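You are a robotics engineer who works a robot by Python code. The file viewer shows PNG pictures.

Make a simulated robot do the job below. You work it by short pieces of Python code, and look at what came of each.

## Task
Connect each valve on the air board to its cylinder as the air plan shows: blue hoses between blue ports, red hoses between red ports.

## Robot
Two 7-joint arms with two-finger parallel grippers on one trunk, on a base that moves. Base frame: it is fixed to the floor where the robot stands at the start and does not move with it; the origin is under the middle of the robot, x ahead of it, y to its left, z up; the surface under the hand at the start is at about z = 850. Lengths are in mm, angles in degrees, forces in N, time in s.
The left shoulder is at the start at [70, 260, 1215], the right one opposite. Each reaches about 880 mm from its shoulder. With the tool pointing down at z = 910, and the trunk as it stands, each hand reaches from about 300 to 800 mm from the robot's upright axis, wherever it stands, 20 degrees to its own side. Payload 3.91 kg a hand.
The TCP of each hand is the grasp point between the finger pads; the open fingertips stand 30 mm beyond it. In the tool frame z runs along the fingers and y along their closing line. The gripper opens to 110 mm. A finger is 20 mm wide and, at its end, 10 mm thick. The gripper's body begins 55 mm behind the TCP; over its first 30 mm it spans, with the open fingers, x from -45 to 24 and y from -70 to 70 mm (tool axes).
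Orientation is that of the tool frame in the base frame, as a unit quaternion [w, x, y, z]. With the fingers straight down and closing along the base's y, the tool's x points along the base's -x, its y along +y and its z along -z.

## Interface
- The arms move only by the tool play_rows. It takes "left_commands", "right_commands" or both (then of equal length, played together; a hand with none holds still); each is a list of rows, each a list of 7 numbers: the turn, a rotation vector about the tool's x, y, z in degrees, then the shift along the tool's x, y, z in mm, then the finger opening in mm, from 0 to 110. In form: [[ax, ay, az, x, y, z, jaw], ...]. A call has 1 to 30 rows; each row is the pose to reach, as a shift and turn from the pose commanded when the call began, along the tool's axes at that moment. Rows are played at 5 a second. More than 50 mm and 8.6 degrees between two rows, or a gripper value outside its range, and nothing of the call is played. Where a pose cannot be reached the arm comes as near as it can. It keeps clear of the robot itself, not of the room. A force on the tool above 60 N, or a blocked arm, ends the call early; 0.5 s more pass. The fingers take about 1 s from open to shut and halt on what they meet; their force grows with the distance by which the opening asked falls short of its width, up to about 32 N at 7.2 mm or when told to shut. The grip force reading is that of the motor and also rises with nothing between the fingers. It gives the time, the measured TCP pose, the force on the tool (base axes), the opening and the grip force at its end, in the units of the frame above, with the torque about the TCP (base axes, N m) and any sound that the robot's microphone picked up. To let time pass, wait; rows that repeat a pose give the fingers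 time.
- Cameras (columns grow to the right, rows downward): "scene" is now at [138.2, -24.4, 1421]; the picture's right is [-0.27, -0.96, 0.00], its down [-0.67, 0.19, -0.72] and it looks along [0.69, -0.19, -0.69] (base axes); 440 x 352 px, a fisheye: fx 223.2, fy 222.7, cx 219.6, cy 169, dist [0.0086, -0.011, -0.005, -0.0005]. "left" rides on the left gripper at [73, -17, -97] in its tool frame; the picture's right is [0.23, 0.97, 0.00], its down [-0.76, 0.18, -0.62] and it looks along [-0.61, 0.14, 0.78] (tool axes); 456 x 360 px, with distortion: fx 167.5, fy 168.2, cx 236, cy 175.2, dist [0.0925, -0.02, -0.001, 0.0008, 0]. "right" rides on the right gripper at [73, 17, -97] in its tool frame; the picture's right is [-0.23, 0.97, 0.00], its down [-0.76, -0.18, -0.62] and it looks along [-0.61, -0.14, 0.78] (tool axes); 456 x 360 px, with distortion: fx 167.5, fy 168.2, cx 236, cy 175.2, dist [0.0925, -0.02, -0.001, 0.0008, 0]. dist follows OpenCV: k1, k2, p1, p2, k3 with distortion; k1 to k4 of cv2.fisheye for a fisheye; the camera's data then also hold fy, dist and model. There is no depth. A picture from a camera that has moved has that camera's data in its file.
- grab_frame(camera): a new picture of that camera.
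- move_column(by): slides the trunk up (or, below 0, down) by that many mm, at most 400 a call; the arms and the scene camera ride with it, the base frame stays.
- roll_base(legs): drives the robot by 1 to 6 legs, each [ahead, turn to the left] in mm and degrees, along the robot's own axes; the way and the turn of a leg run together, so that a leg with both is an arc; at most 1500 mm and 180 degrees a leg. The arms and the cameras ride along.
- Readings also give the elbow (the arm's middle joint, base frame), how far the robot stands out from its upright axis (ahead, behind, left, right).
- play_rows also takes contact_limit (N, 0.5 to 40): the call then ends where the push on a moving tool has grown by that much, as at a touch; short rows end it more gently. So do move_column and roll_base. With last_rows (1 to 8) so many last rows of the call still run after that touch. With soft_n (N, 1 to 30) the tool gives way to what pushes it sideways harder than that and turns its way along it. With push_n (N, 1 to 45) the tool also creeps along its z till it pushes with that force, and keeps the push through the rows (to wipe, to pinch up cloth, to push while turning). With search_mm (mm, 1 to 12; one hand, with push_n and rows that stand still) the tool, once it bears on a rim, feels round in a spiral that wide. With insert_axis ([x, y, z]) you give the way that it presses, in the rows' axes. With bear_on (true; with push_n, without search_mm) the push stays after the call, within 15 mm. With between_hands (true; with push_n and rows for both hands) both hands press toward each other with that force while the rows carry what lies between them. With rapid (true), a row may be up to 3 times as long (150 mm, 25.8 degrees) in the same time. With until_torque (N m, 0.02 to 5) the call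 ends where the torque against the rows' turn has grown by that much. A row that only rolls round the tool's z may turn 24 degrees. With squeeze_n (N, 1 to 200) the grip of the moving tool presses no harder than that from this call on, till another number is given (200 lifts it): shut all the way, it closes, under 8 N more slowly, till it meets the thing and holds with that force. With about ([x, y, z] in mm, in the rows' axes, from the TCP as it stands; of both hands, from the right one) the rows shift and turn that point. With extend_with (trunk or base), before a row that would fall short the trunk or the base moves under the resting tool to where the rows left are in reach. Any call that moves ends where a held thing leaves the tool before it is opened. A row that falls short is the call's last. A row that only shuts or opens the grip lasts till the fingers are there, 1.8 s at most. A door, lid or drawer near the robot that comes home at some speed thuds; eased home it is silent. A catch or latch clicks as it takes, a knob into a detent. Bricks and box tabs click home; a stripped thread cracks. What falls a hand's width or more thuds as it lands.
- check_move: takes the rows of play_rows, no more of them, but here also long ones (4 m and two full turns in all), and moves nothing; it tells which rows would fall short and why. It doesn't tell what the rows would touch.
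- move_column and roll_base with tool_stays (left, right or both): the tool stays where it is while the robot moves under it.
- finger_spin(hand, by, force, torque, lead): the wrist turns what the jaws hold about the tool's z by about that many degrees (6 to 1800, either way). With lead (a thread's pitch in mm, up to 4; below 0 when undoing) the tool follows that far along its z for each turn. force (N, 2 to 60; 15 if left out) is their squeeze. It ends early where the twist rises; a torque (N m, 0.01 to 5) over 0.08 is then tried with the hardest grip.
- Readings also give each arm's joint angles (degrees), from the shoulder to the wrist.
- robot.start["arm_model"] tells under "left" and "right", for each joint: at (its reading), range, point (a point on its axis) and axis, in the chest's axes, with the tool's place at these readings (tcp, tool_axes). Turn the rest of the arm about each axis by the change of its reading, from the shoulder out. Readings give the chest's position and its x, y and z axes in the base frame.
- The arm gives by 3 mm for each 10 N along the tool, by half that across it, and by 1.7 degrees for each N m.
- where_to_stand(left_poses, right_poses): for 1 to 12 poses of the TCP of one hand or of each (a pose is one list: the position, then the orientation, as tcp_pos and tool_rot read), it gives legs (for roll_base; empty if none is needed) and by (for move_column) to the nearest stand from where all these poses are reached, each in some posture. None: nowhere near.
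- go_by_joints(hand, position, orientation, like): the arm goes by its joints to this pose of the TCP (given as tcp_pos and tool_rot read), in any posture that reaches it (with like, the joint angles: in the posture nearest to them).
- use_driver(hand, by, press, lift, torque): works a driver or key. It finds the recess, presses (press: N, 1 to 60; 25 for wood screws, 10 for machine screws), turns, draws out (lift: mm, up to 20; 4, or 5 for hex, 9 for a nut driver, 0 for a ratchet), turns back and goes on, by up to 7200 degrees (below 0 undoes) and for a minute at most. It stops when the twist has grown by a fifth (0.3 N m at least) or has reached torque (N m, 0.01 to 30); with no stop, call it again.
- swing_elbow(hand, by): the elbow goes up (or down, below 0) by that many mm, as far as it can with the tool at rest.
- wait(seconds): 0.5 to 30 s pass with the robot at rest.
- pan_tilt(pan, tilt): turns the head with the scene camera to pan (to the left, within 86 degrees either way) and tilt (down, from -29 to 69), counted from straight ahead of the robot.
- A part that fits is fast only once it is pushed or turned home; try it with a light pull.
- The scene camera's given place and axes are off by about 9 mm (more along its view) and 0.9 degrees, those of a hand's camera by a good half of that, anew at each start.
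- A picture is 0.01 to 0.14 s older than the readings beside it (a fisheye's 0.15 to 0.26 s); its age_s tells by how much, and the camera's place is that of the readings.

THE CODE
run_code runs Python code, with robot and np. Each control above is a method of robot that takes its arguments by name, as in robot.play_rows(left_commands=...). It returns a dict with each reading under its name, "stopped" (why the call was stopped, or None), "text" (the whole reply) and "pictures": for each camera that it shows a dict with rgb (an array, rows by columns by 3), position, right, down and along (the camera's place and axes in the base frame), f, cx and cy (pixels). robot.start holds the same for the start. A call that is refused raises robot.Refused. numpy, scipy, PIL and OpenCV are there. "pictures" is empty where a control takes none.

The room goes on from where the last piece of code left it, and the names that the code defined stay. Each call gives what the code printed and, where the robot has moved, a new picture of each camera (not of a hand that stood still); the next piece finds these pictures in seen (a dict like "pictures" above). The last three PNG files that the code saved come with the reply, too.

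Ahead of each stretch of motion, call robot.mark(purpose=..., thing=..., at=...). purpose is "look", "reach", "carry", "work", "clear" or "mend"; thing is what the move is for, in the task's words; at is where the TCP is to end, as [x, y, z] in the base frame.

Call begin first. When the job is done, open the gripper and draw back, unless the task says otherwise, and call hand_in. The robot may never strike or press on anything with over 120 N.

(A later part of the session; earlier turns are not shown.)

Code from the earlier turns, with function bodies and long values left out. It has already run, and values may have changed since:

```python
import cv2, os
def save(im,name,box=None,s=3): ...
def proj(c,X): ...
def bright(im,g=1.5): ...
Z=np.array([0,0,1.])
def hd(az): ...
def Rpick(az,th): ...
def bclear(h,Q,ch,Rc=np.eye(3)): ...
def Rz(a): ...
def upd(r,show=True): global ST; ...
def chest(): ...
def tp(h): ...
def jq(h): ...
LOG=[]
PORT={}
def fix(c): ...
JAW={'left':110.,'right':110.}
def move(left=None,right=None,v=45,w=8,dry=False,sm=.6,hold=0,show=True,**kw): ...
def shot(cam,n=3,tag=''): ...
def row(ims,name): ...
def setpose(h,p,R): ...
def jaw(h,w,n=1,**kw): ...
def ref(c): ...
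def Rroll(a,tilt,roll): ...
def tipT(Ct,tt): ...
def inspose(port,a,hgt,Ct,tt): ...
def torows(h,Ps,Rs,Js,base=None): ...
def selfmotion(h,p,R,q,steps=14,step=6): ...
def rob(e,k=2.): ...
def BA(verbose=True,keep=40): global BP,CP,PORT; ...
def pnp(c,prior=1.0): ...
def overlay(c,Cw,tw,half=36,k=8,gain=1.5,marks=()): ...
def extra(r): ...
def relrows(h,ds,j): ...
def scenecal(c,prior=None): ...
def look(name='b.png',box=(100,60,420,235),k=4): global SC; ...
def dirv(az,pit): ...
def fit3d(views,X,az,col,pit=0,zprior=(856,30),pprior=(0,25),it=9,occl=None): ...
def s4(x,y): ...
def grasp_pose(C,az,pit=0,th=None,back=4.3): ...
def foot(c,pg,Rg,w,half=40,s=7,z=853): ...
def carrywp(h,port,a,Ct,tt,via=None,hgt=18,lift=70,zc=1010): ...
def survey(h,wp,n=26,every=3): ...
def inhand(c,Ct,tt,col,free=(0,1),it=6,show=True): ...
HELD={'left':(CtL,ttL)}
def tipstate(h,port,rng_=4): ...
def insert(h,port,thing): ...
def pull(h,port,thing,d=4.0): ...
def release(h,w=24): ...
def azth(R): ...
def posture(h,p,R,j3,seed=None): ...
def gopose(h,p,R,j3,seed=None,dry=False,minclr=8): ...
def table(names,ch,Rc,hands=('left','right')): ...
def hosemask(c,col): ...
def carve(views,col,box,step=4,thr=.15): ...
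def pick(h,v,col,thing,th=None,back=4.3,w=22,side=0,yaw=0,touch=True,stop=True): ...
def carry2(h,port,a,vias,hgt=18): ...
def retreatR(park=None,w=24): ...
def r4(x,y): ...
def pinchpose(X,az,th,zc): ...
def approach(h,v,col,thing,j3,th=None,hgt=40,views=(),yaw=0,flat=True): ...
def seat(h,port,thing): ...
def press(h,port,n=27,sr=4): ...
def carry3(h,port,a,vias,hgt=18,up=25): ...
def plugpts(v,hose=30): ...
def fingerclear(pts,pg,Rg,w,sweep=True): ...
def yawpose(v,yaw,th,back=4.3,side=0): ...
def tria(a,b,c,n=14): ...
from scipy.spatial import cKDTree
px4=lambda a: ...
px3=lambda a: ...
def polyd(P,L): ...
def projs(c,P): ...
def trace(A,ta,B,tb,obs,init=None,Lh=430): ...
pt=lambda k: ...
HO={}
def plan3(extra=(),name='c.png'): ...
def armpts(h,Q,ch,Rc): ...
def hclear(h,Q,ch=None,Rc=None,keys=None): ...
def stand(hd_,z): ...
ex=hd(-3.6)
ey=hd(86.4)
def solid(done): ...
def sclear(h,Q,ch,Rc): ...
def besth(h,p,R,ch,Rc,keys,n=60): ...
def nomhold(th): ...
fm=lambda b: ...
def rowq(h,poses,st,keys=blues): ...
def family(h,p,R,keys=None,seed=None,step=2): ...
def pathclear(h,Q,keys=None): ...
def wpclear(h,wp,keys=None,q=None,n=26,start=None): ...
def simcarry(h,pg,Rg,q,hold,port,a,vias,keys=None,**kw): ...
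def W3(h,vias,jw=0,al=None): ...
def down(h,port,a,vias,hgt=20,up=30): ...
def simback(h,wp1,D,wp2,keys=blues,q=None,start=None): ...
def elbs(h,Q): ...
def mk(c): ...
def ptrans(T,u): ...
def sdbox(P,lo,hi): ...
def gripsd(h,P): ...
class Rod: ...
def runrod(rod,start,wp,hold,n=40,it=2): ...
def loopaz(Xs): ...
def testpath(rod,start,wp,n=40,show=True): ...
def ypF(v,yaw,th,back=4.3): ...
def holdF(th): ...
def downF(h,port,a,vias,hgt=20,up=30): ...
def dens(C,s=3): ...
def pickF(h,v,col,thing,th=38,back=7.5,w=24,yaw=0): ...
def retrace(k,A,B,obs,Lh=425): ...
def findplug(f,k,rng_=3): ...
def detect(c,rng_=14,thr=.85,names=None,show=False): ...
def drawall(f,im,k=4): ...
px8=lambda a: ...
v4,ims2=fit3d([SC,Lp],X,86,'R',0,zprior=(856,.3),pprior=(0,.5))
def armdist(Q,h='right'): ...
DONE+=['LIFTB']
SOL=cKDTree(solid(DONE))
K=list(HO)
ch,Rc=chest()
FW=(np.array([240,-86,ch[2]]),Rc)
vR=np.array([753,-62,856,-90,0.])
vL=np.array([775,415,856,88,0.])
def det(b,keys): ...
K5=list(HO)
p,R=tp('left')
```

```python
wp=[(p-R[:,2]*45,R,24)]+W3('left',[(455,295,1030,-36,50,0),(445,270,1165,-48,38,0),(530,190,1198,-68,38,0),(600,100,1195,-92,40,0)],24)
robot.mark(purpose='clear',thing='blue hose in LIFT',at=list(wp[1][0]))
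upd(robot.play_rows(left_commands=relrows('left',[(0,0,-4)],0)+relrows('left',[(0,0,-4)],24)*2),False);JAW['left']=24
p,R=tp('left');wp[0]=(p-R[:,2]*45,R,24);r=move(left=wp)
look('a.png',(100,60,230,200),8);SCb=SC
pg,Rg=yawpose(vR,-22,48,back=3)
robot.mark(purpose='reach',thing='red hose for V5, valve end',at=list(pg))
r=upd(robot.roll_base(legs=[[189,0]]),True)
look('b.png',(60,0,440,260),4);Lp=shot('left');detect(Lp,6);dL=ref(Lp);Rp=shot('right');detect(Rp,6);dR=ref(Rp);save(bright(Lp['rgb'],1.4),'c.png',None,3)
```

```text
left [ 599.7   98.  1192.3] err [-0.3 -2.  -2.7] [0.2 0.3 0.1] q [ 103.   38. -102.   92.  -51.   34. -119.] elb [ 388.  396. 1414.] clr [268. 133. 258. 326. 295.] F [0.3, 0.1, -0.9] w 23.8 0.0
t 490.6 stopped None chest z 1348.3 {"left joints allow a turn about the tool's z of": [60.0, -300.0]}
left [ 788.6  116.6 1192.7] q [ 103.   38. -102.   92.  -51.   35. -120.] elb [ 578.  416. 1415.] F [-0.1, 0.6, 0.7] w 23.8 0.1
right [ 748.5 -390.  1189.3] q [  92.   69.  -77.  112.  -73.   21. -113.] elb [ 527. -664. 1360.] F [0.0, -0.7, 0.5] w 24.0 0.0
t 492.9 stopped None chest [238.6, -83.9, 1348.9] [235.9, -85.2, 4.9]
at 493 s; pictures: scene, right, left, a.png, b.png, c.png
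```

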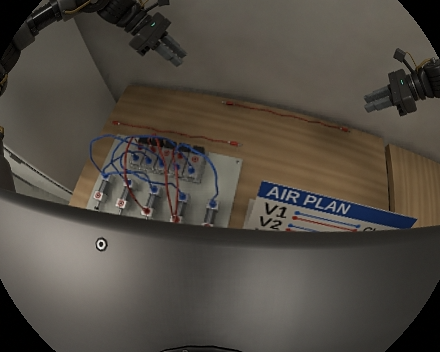

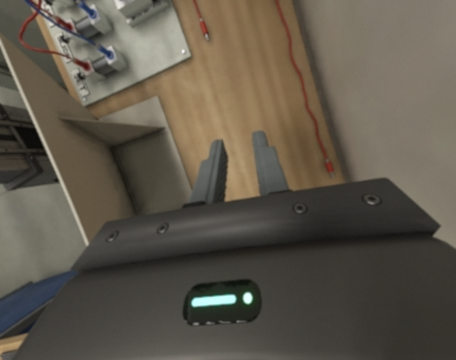

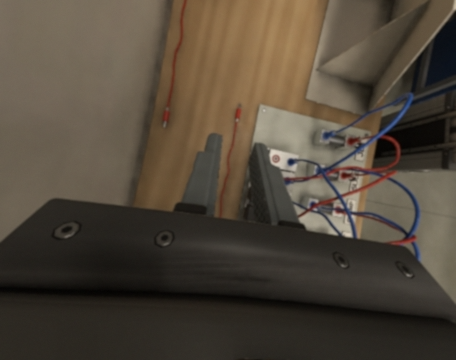

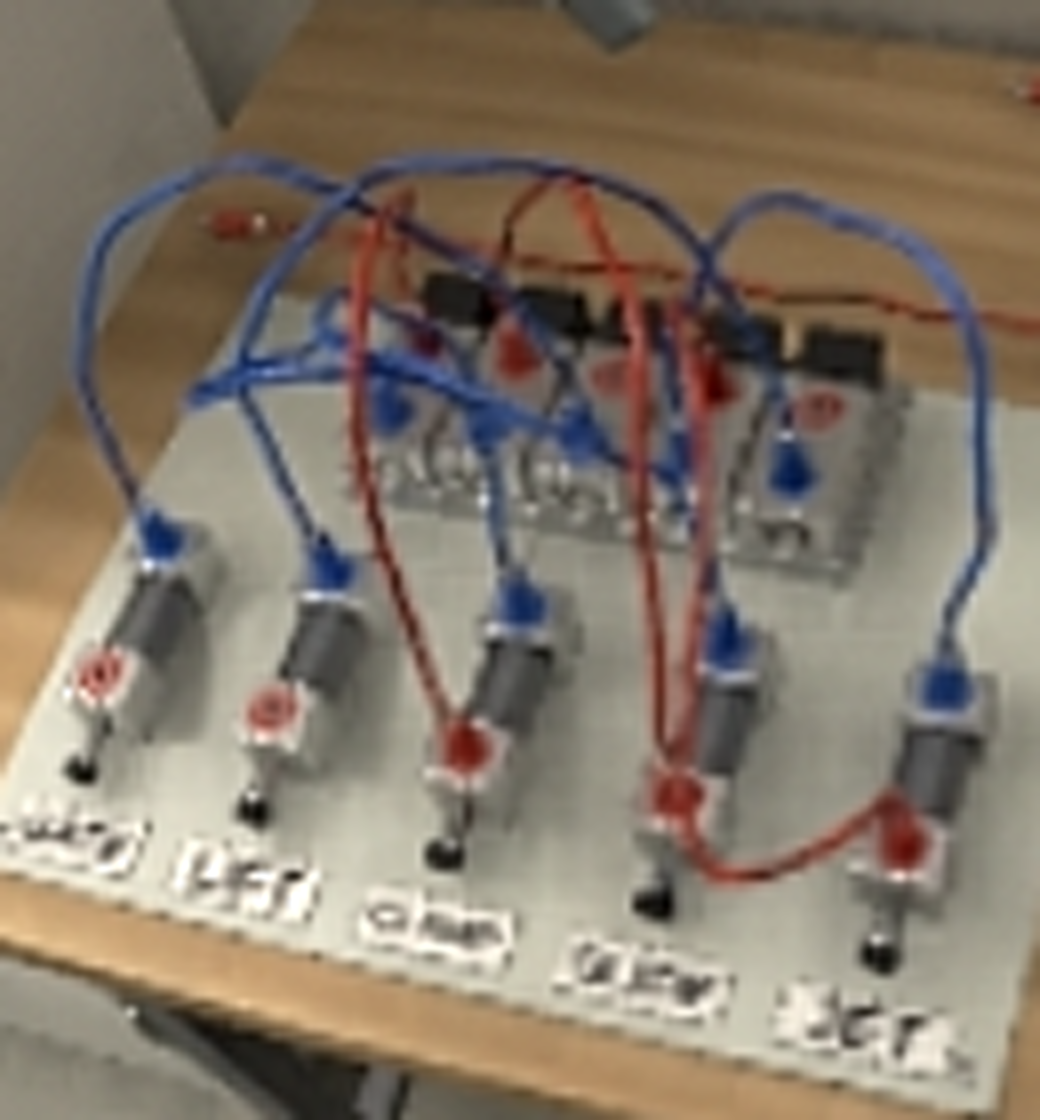

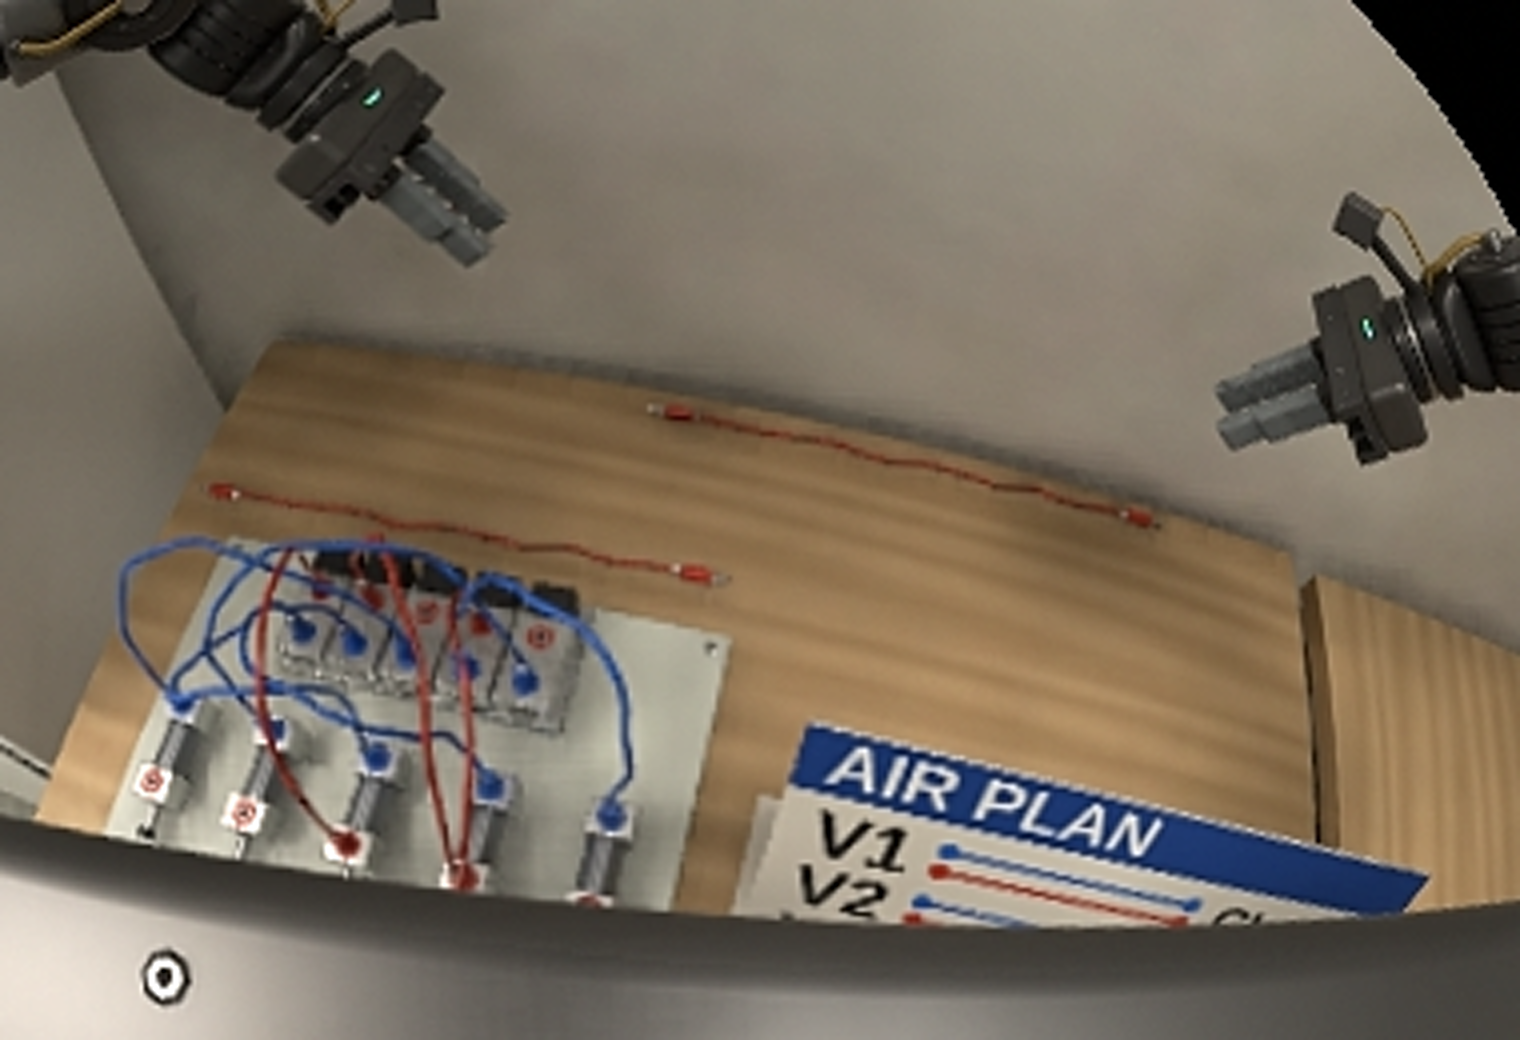

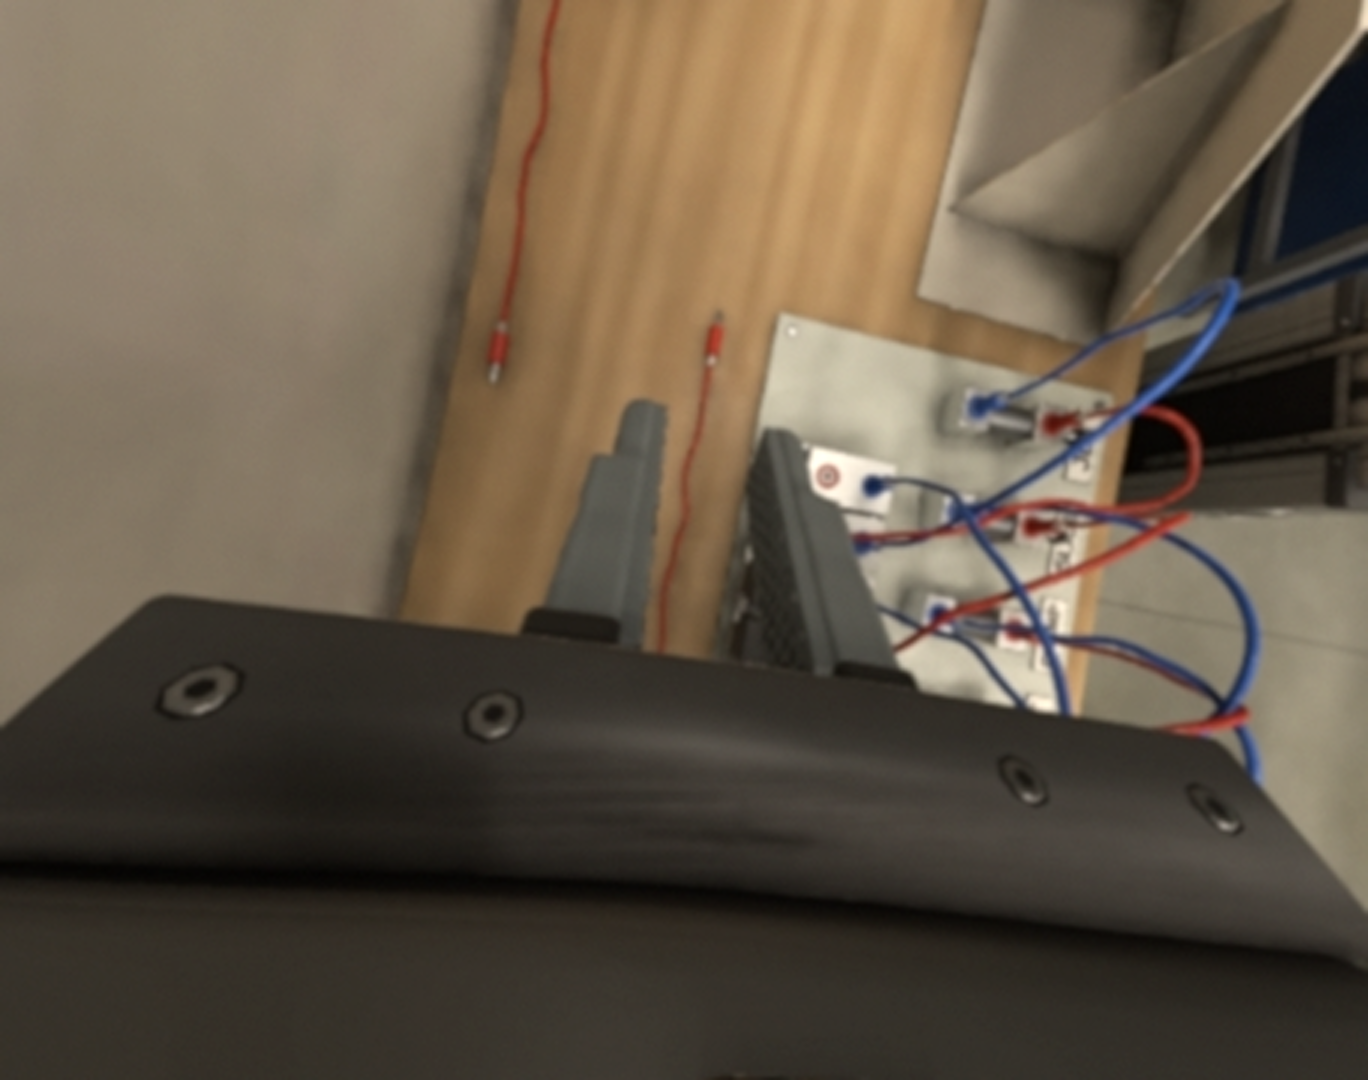

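```python
retrace('b1','V1B','CLAMPB',[(SC,px4([(280,612),(245,620),(215,648),(185,680),(175,697),(220,690),(290,688),(335,698),(360,730)])),(SCb,px8([(360,360),(300,350),(240,375),(192,402),(260,375),(380,372),(460,395),(490,470),(503,560)]))])
retrace('b5','V5B','LIFTB',[(SC,px4([(510,655),(480,610),(450,570),(400,548),(330,545),(270,552),(230,580),(208,640),(225,680),(255,712)])),(SCb,px8([(780,400),(740,310),(680,225),(600,180),(490,157),(390,170),(310,230),(250,330),(245,400),(300,520)]))],Lh=420)
retrace('b3','V3B','GATEB',[(SC,px4([(380,625),(330,595),(260,560),(210,541),(160,548),(128,570),(122,610),(140,655),(165,690)])),(SCb,px8([(550,380),(490,280),(410,225),(320,180),(240,160),(160,190),(100,240),(78,350),(110,460)]))])
plan3()
vR,ims=fit3d([SC,dL,dR],vR[:3],-90,'R',0,zprior=(856,.3),pprior=(0,.5))
f=fix(dL);c_=[c_ for c_ in LOG if c_['cam']=='right' and abs(c_['tp'][0][0]-623)<6 and abs(c_['tp'][0][2]-968)<6][0];f=fix(ref(c_));im=bright(cv2.resize(c_['rgb'],None,fx=4,fy=4,interpolation=cv2.INTER_CUBIC),1.6)
for s in (60,70,80,90,100):
    for z in (0,-10,-30):
        u=proj(f,PORT['V5B']+ex*s-ey*24+[0,0,z]);cv2.circle(im,tuple(int(a) for a in (u+.5)*4),3,(0,255,0) if s!=90 else (255,255,0),-1)
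row(ims[1:]+[im[0:700,200:1100]],'a.png')
def boxclr(h,p,R): return gripsd(h,(SOL.data-p)@R)[0].min().round(1)
for th in (50,45): print(th,[boxclr('left',*yawpose(vR,y,th,2)) for y in (-15,-20,-25,-30)])
```

```text
len 428 top [ 497.  201. 1084.] err [np.float64(0.5), np.float64(0.4)]
len 434 top [ 602.  173. 1087.] err [np.float64(0.4), np.float64(0.4)]
len 432 top [ 589.  254. 1095.] err [np.float64(0.4), np.float64(0.7)]
plug [754.  -54.9 856.2 -93.4  -0. ] sd [0.2 0.2 0.3 1.1 0.5] fit [0.078, 0.059, 0.14]
Traceback (most recent call last):
  File "code206", line 9, in <module>
    u=proj(f,PORT['V5B']+ex*s-ey*24+[0,0,z]);cv2.circle(im,tuple(int(a) for a in (u+.5)*4),3,(0,255,0) if s!=90 else (255,255,0),-1)
                                             ~~~~~~~~~~^^^^^^^^^^^^^^^^^^^^^^^^^^^^^^^^^^^^^^^^^^^^^^^^^^^^^^^^^^^^^^^^^^^^^^^^^^^^^
cv2.error: OpenCV(4.12.0) :-1: error: (-5:Bad argument) in function 'circle'
> Overload resolution failed:
>  - Can't parse 'center'. Sequence item with index 1 has a wrong type
>  - Can't parse 'center'. Sequence item with index 1 has a wrong type
at 493 s; pictures: c.png
```

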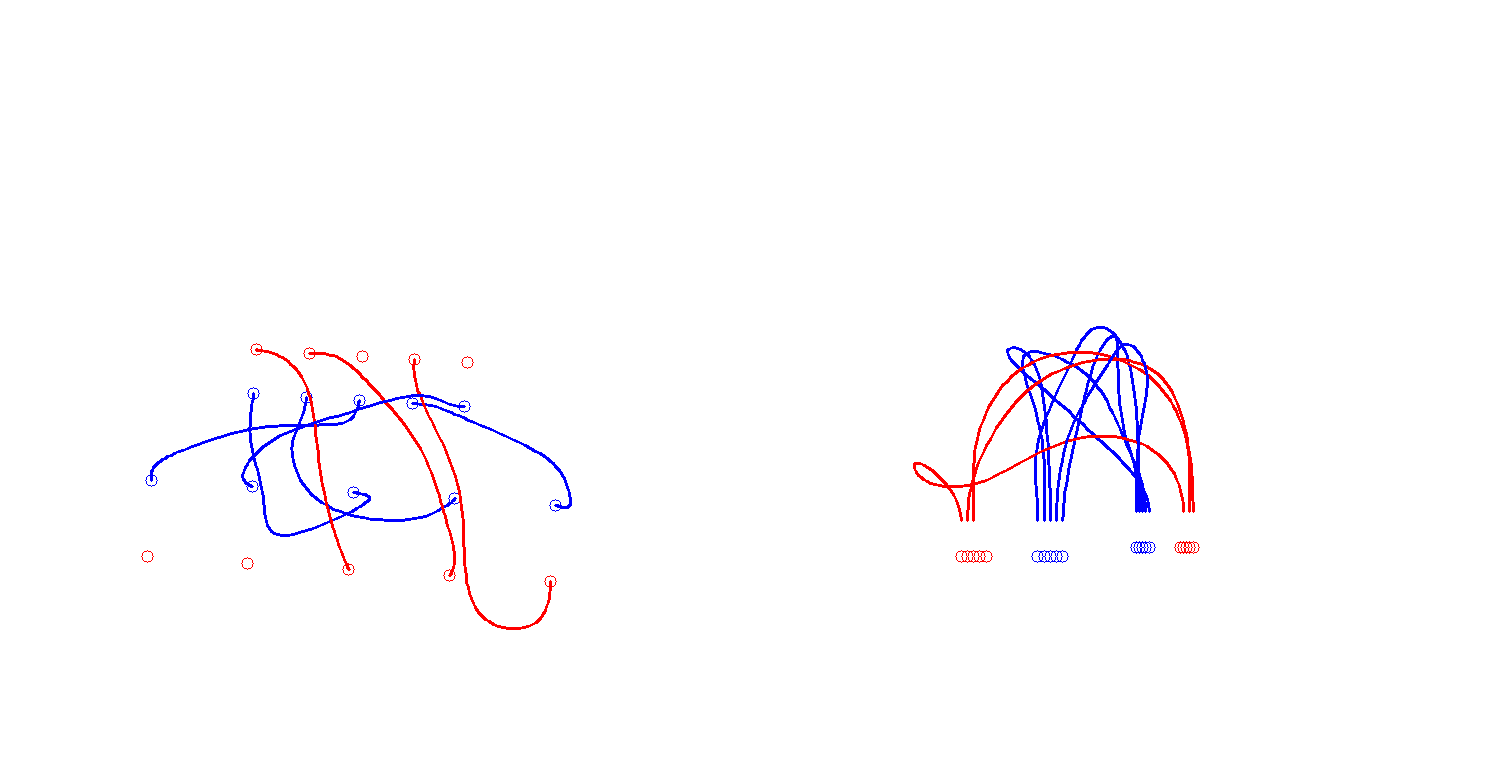

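```python
def dots(im,f,P,k,col=(0,255,0)):
    for X in P:
        u=(proj(f,np.array(X,float))+.5)*k
        if np.isfinite(u).all() and np.abs(u).max()<5000: cv2.circle(im,(int(u[0]),int(u[1])),3,col,-1)
cc=[x for x in LOG if x['cam']=='right' and abs(x['tp'][0][0]-623)<6 and abs(x['tp'][0][1]-40)<6 and abs(x['tp'][0][2]-968)<6][0];f=fix(ref(cc));im=bright(cv2.resize(cc['rgb'],None,fx=4,fy=4,interpolation=cv2.INTER_CUBIC),1.6)
for s in (60,70,80,90,100): dots(im,f,[PORT['V5B']+ex*s-ey*24+[0,0,z] for z in (0,-10,-30)],4,(0,255,0) if s!=90 else (255,255,0))
cc=[x for x in LOG if x['cam']=='left' and abs(x['tp'][0][0]-518)<4 and abs(x['tp'][0][2]-951)<4][0];f=fix(ref(cc));im2=bright(cv2.resize(cc['rgb'],None,fx=4,fy=4,interpolation=cv2.INTER_CUBIC),1.6)
for s in (60,70,80,90,100): dots(im2,f,[PORT['V5B']+ex*s+ey*y for y in (-24,24,72,215)],4,(0,255,0) if s!=90 else (255,255,0))
row([im[0:700,200:1000],im2[0:500,600:1500]],'a.png')
def boxclr(h,p,R): return float(gripsd(h,(SOL.data-p)@R)[0].min().round(1))
for th in (50,45): print(th,[boxclr('left',*yawpose(vR,y,th,2)) for y in (-15,-20,-25,-30)])
```

```text
50 [10.8, 18.0, 25.2, 32.3]
45 [11.0, 18.1, 25.1, 31.9]
at 493 s; pictures: a.png
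```

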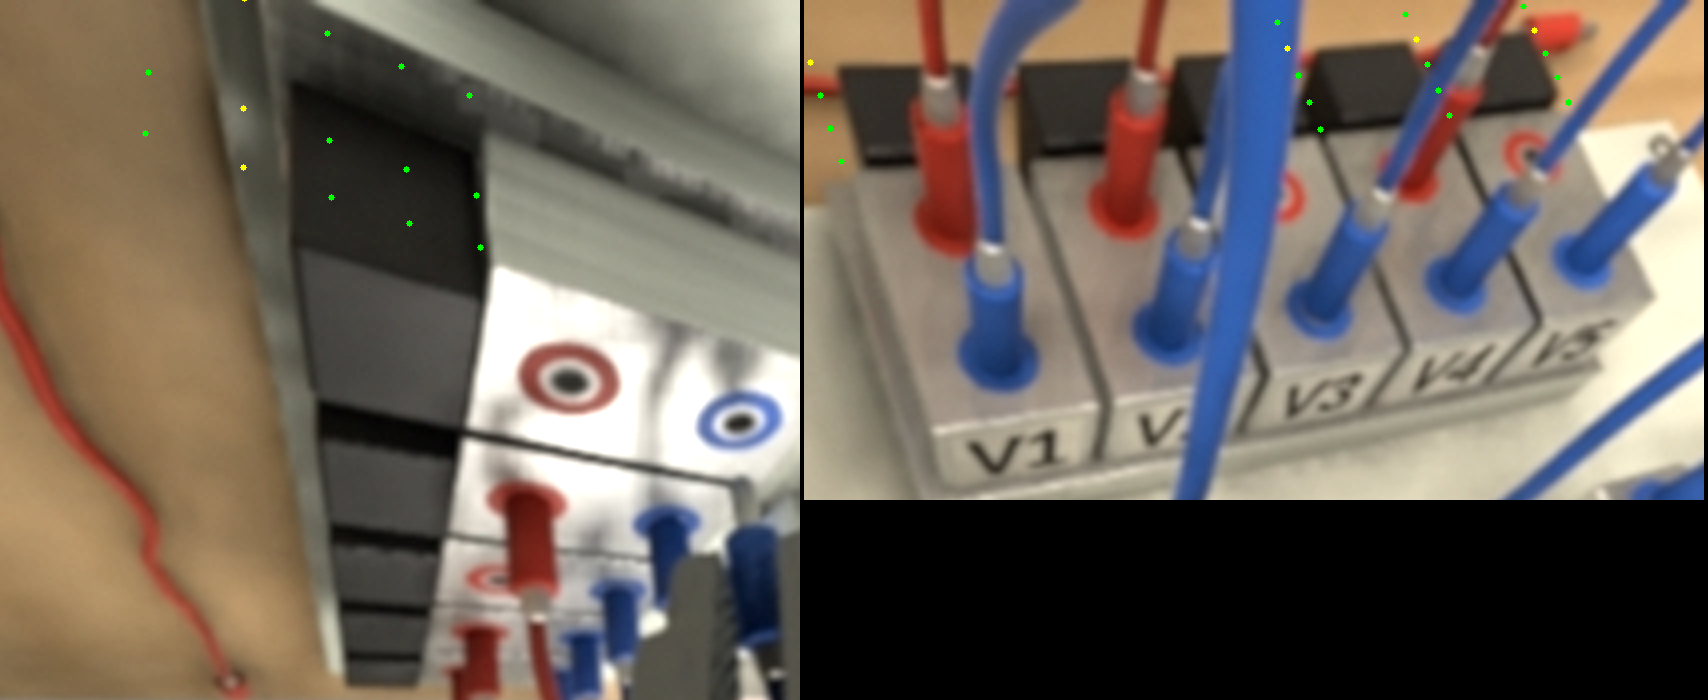

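```python
K=list(HO);pg,Rg=yawpose(vR,-20,51,back=2.5)
for j3 in (-115,-130):
    qa=posture('left',pg+[0,0,40],Rg,j3);Qp=np.linspace(jq('left'),qa,20);pathclear('left',Qp);qg=wpclear('left',[(pg,Rg,24)],q=qa,n=5,start=(pg+[0,0,40],Rg))[0][-1]
    Q,Ps=simcarry('left',pg,Rg,qg,nomhold(51),'V5R',-155,[(755,-35,965,-120,48,20),(745,0,1000,-135,42,90),(715,55,995,-150,0,165)],hgt=18,up=15)
```

```text
clr [286.  88. 187.  78.] so 38 jm [67. 32. 32. 52. 33. 70. 26.] {'b3': (74, 19), 'b1': (118, 19), 'b2': (113, 19), 'b4': (116, 18), 'r2': (90, 19), 'r4': (81, 19), 'r1': (89, 19), 'b5': (81, 19)} of 20 q [  73.    9. -115.   58.  -32.   45. -146.]
ok  clr [273. 257. 171. 101.] so 20 jm [97. 29. 29. 46. 52. 66. 24.] {'b3': (48, 4), 'b1': (95, 4), 'b2': (86, 4), 'b4': (109, 4), 'r2': (59, 4), 'r4': (81, 0), 'r1': (60, 4), 'b5': (51, 4)} of 5 q [  69.    6. -118.   48.  -30.   49. -148.]
ok  clr [245. 226. 177.  84.] so 23 jm [88. 30. 30. 50.  1. 67. 25.] {'b3': (54, 31), 'b1': (104, 0), 'b2': (84, 31), 'b4': (43, 31), 'r2': (25, 30), 'r4': (17, 31), 'r1': (70, 29), 'b5': (35, 31)} of 32 q [  75.   13. -102.   68.  -81.   29.  -17.]
  clr [286.  88. 190.  79.] so 38 jm [67. 31. 17. 52. 33. 67. 43.] {'b3': (91, 19), 'b1': (134, 19), 'b2': (131, 19), 'b4': (116, 18), 'r2': (91, 19), 'r4': (81, 19), 'r1': (95, 19), 'b5': (88, 19)} of 20 q [  78.    8. -130.   61.  -10.   48. -129.]
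ok  clr [279. 259. 175. 101.] so 20 jm [93. 28. 16. 50. 74. 64. 41.] {'b3': (62, 4), 'b1': (107, 4), 'b2': (99, 4), 'b4': (111, 4), 'r2': (60, 4), 'r4': (81, 0), 'r1': (64, 4), 'b5': (57, 4)} of 5 q [  72.    5. -131.   52.   -9.   51. -131.]
ok  clr [245. 227. 181.  84.] so 23 jm [82. 29. 16. 53. 12. 64. 42.] {'b3': (54, 31), 'b1': (117, 0), 'b2': (84, 31), 'b4': (43, 31), 'r2': (25, 30), 'r4': (17, 31), 'r1': (70, 29), 'b5': (35, 31)} of 32 q [  79.   12. -113.   72.  -70.   36.  -11.]
at 493 s; pictures: none, as the robot has not moved
```

```python
robot.mark(purpose='reach',thing='red hose for V5, valve end',at=list(pg))
gopose('left',pg+[0,0,40],Rg,-136)
c=shot('left');detect(c,4);d=ref(c);setpose('left',*d['tp']);print(list(c['det']))
v,ims=fit3d([d,dL],vR[:3],vR[3],'R',0,zprior=(856,.3),pprior=(0,.5))
pg,Rg=yawpose(v,-20,51,back=2.8);row(ims+[foot(d,pg,Rg,26,36,6)],'c.png');print(boxclr('left',pg,Rg))
```

```text
goto left [  79.    7. -136.   61.   -2.   48. -123.] elb [ 648.  239. 1255.] minclr [286.  88. 189. 116.  78.] path [[800.0, 81.0, 1130.0], [801.0, 37.0, 1045.0], [785.0, -5.0, 967.0]]
left [760.6 -35.3 916.2] q [  78.    8. -133.   62.   -5.   47. -126.] elb [651.1, 244.5, 1253.3] F [0.4, -0.1, -0.4] t 494.6 None None
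[]
plug [753.9 -54.3 856.  -92.4   0. ] sd [0.1 0.1 0.3 0.4 0.5] fit [0.085, 0.073]
16.3
at 495 s; pictures: scene, left, c.png
```

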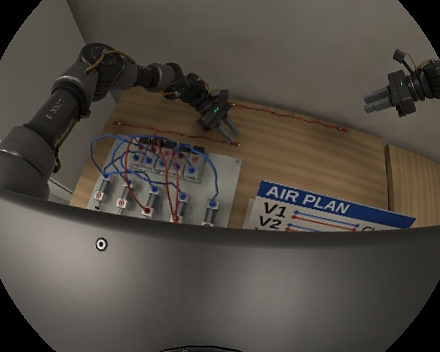

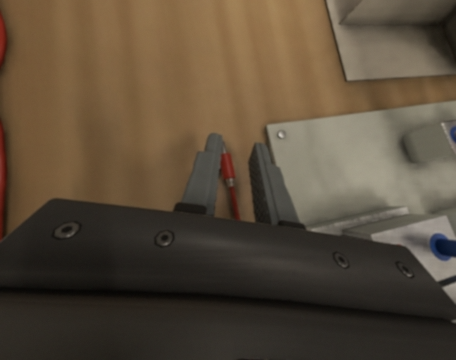

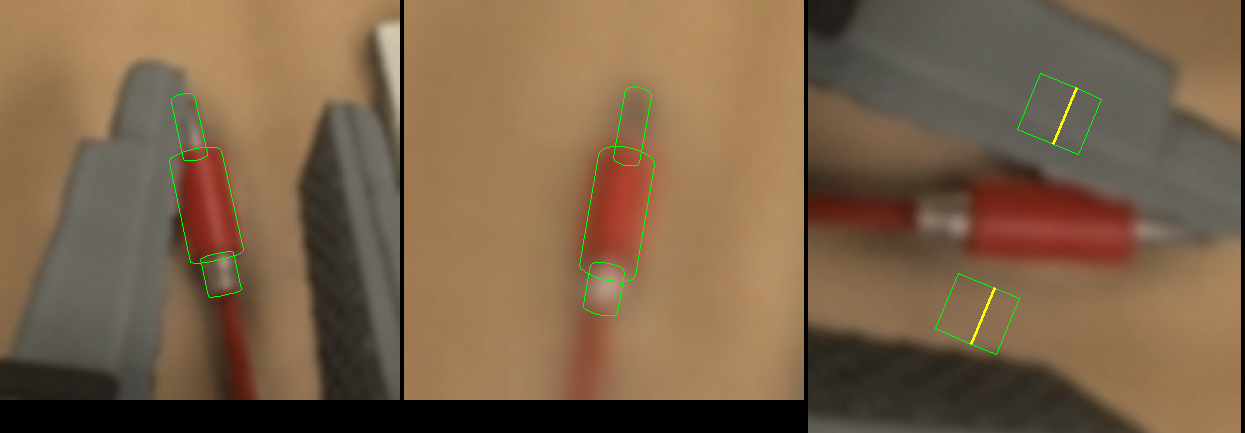

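```python
c2=pick('left',v,'R','red hose for V5, valve end',th=51,back=2.8,w=26,yaw=-20)
wp=carry3('left','V5R',-155,[(758,-30,965,-120,48,20),(748,5,995,-135,42,90),(715,55,990,-150,0,165)],hgt=18,up=12);Q,Ps=wpclear('left',wp)
```

```text
before descent, off by [ 0.5 -0.2  0.5]
down, off by [ 0.6 -1.2  0.8] touch
left jaw 11.2 31.7 F [1.1, 0.7, 0.0] None
depth off nominal -0.8
in hand: along 3.5 side 0.6 fit 0.21
held [-1.9  0.6 30.8] alpha 39.0 finger corner to sleeve end 5.2
ok  clr [247. 223. 183.  81.] so 24 jm [81. 30. 13. 55. 16. 63. 46.] {'b3': (64, 25), 'b1': (121, 25), 'b2': (95, 25), 'b4': (42, 25), 'r2': (20, 25), 'r4': (22, 25), 'r1': (67, 25), 'b5': (31, 25)} of 26 q [  84.   14. -114.   78.  -68.   38.   -6.]
at 498 s; pictures: scene, left, a.png
```

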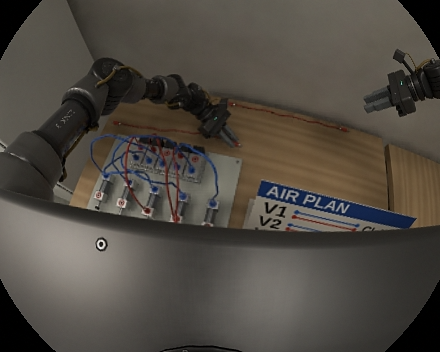

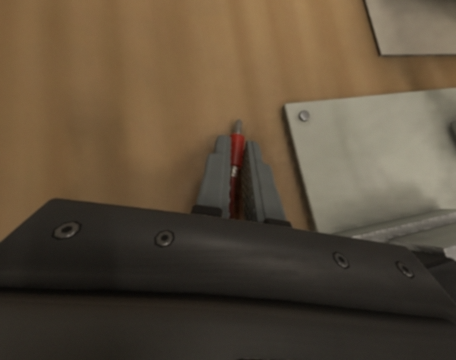

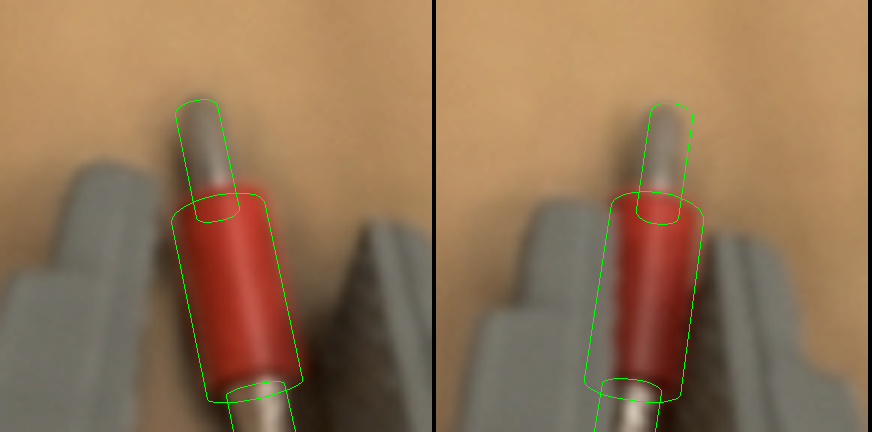

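```python
robot.mark(purpose='carry',thing='red hose to V5',at=list(wp[-1][0]))
r=move(left=wp)
e,im,c=tipstate('left','V5R',6);row([im],'a.png');look('b.png',(60,0,440,260),4)
```

```text
left [666.   66.2 971.5] err [-2.7  1.8  1.3] [-0.3  0.1  0.1] q [  83.   15. -111.   78.  -71.   36.   -7.] elb [ 650.  284. 1288.] clr [247. 218. 210. 199. 139.] F [-0.5, 0.0, 0.1] w 10.7 31.9
t 503.3 stopped None chest z 1349.5 {"left joints allow a turn about the tool's z of": [190.0, -180.0]}
tip-port [-1.8  1.4 20.8] tilt [-0.0, -0.0] marks ['V5R', 'V4R']
at 504 s; pictures: scene, left, a.png, b.png
```

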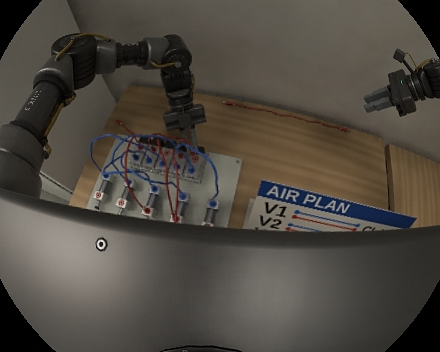

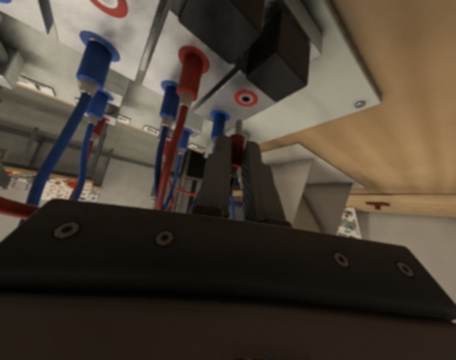

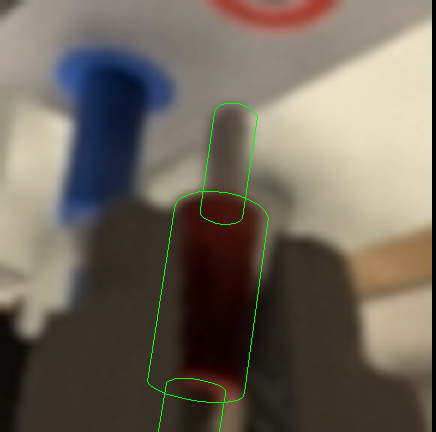

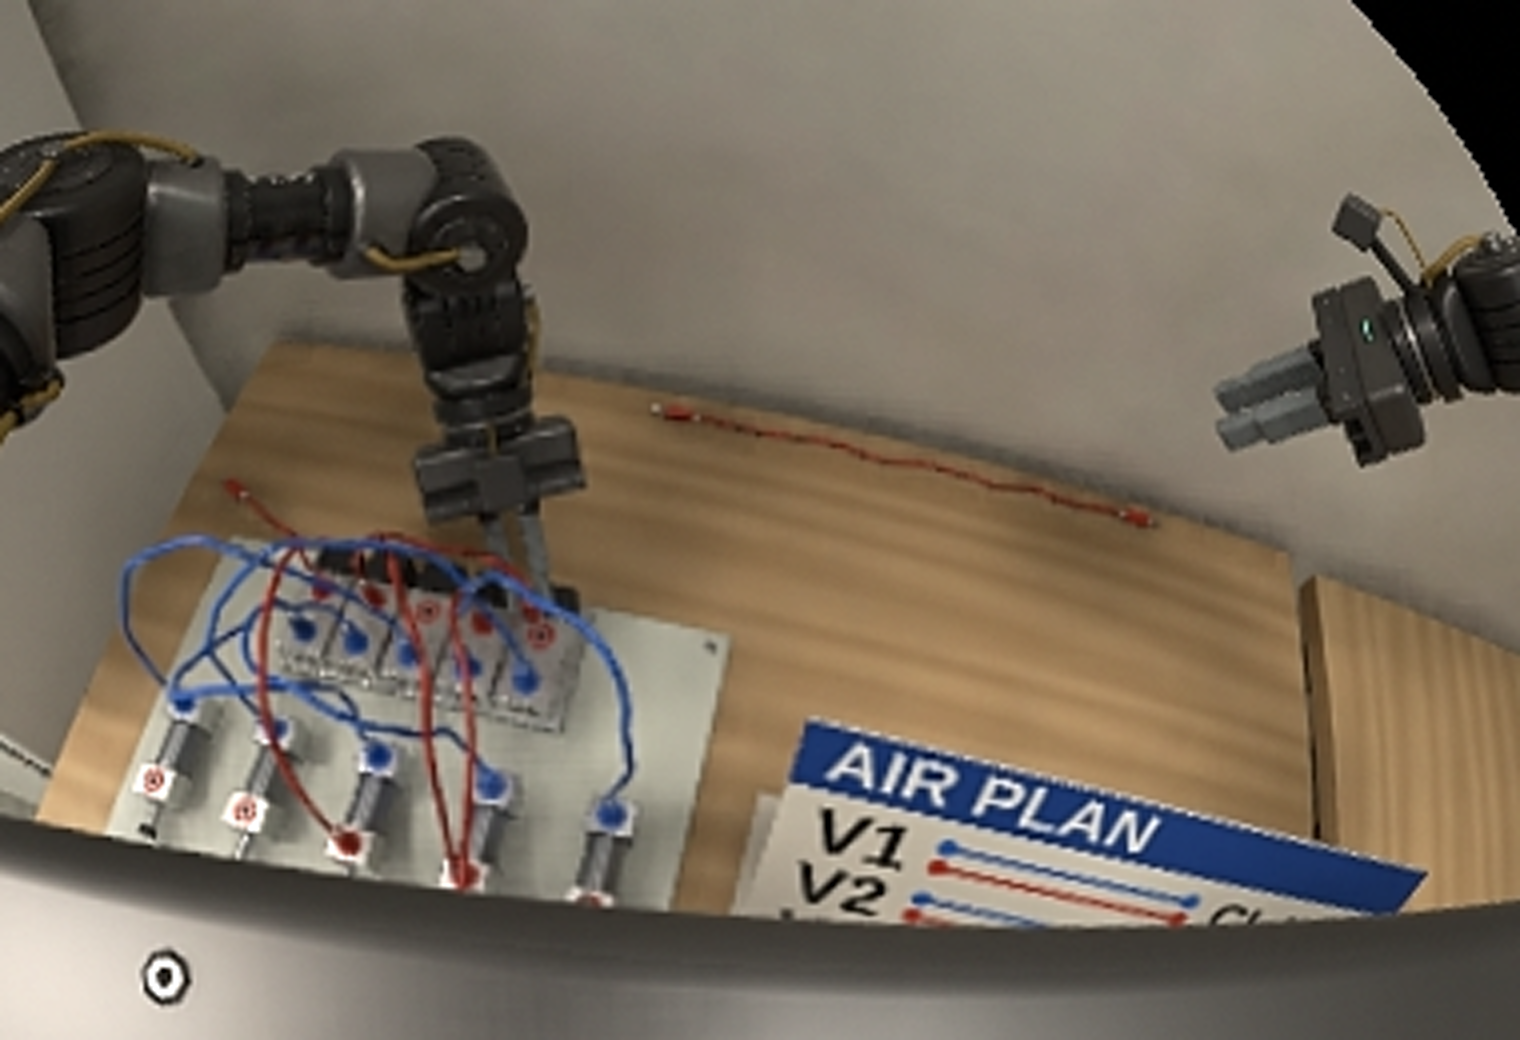

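```python
import inspect
print(tp('left'), HELD)
```

```text
(array([666.9,  66.1, 972.9]), array([[ 0.7,  0.4, -0.6],
       [ 0.3, -0.9, -0.3],
       [-0.6,  0. , -0.8]])) {'left': (array([-1.9,  0.6, 30.8]), array([0.6, 0. , 0.8])), 'right': (array([-2.3, -0.4, 30.6]), array([0.6, 0. , 0.8]))}
at 504 s; pictures: none, as the robot has not moved
```

```python
ok=seat('left','V5R','red hose');print(ok)
```

```text
tip-port [-1.6  1.4 20.9] tilt [-0.0, -0.0] marks ['V5R', 'V4R']
tip-port [ 0.9 -0.2 -0.3] tilt [-0.0, -0.01] marks ['V3R', 'V5R', 'V4R']
{'left_mean force': [-0.06, 0.78, 7.64], 'right_mean force': [-0.09, -0.13, -0.1], 'the left tool went since the first touch': [1.8, 0.5, -7.0], 'heard': 'snap'} | stopped in row 3 (left hand): it sank and bears again, or is held from two sides; the commanded pose is now the measured one 510.6 [-2.1, 0.0, 0.5] 10.7
tip-port [ -0.4  -0.8 -13.9] tilt [-0.06, -0.03] marks ['V3R', 'V4R']
pull [-2.65, -2.28, -8.07] [-2.7, -1.9, -8.2] None None
tip-port [ -0.4  -0.8 -14. ] tilt [-0.05, -0.03] marks ['V3R', 'V4R']
holds
True
at 512 s; pictures: scene, left, a.png
```

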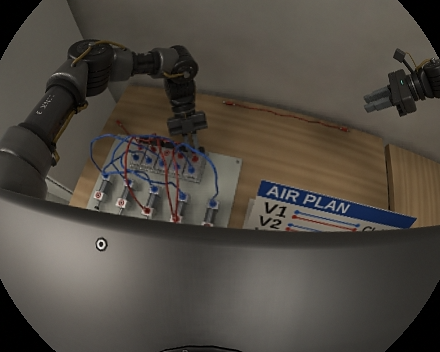

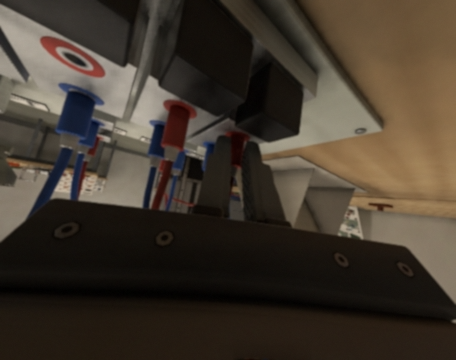

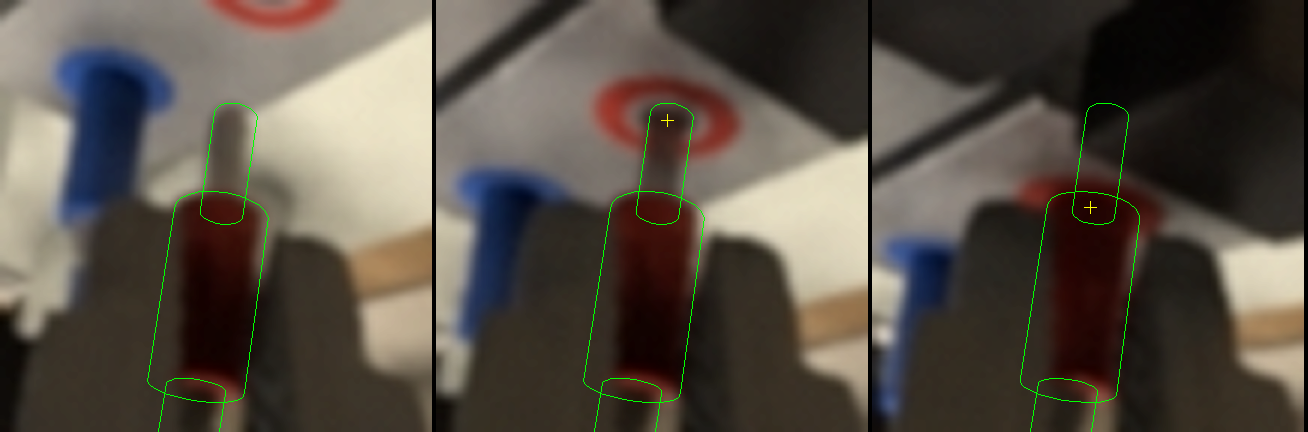

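```python
DONE+=['V5R'];SOL=cKDTree(solid(DONE))
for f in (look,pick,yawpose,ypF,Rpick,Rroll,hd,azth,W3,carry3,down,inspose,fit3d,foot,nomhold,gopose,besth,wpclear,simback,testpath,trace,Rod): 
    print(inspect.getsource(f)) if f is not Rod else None
print(look)
```

```text
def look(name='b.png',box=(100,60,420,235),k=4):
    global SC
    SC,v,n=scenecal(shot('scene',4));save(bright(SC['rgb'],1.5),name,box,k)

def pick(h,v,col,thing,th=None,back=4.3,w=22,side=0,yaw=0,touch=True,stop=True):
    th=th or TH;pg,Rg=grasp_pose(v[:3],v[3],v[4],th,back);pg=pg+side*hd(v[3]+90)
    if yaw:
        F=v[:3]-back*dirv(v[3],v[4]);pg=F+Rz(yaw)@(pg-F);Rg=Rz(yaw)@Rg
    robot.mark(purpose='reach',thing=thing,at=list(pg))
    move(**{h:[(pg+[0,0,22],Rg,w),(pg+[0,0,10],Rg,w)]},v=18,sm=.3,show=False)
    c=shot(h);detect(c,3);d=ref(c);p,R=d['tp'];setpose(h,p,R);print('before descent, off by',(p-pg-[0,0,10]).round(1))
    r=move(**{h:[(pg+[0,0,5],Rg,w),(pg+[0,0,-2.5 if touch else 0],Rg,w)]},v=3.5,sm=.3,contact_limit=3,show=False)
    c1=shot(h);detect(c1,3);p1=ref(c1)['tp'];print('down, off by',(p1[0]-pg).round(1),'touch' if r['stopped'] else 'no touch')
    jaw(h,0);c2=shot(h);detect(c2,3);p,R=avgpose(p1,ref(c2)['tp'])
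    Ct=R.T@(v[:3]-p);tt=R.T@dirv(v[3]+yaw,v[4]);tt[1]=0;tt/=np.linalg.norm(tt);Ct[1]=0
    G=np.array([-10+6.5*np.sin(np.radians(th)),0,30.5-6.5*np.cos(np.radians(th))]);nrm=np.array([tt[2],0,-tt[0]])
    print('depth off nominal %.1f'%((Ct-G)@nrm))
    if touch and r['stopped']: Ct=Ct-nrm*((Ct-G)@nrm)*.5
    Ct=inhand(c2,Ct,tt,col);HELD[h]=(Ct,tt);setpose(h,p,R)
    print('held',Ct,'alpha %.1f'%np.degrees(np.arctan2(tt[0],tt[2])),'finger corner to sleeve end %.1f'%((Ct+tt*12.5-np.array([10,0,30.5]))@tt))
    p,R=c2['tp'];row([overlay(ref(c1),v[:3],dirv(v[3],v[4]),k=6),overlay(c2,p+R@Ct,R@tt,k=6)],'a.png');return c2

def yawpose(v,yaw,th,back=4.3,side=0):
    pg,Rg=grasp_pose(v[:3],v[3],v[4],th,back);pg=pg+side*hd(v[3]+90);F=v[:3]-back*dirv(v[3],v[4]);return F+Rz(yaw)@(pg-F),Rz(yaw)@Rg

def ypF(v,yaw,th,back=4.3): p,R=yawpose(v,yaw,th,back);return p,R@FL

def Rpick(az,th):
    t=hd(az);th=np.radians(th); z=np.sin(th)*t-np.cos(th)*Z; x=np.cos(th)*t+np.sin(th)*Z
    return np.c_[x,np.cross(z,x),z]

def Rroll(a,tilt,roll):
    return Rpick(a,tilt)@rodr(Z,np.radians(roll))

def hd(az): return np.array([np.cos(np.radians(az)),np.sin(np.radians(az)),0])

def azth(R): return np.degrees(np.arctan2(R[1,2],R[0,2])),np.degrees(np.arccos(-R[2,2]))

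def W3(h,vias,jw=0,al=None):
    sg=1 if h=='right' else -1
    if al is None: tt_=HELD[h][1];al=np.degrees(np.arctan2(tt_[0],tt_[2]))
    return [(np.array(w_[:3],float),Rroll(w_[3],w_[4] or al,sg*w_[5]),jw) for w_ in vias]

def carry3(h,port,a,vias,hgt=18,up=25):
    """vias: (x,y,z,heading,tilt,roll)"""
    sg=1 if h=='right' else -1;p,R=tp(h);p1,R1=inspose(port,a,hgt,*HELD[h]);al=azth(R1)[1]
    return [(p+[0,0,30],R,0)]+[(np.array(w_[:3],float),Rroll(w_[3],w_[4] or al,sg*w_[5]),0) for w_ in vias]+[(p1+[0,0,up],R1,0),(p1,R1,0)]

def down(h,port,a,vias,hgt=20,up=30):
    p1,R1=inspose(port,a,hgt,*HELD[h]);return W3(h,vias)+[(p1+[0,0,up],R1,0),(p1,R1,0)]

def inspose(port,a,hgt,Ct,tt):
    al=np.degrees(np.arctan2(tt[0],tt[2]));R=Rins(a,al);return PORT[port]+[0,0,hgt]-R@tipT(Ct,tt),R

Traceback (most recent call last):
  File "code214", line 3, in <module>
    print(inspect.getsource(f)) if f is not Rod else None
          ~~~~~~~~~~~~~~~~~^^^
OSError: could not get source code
at 512 s; pictures: none, as the robot has not moved
```

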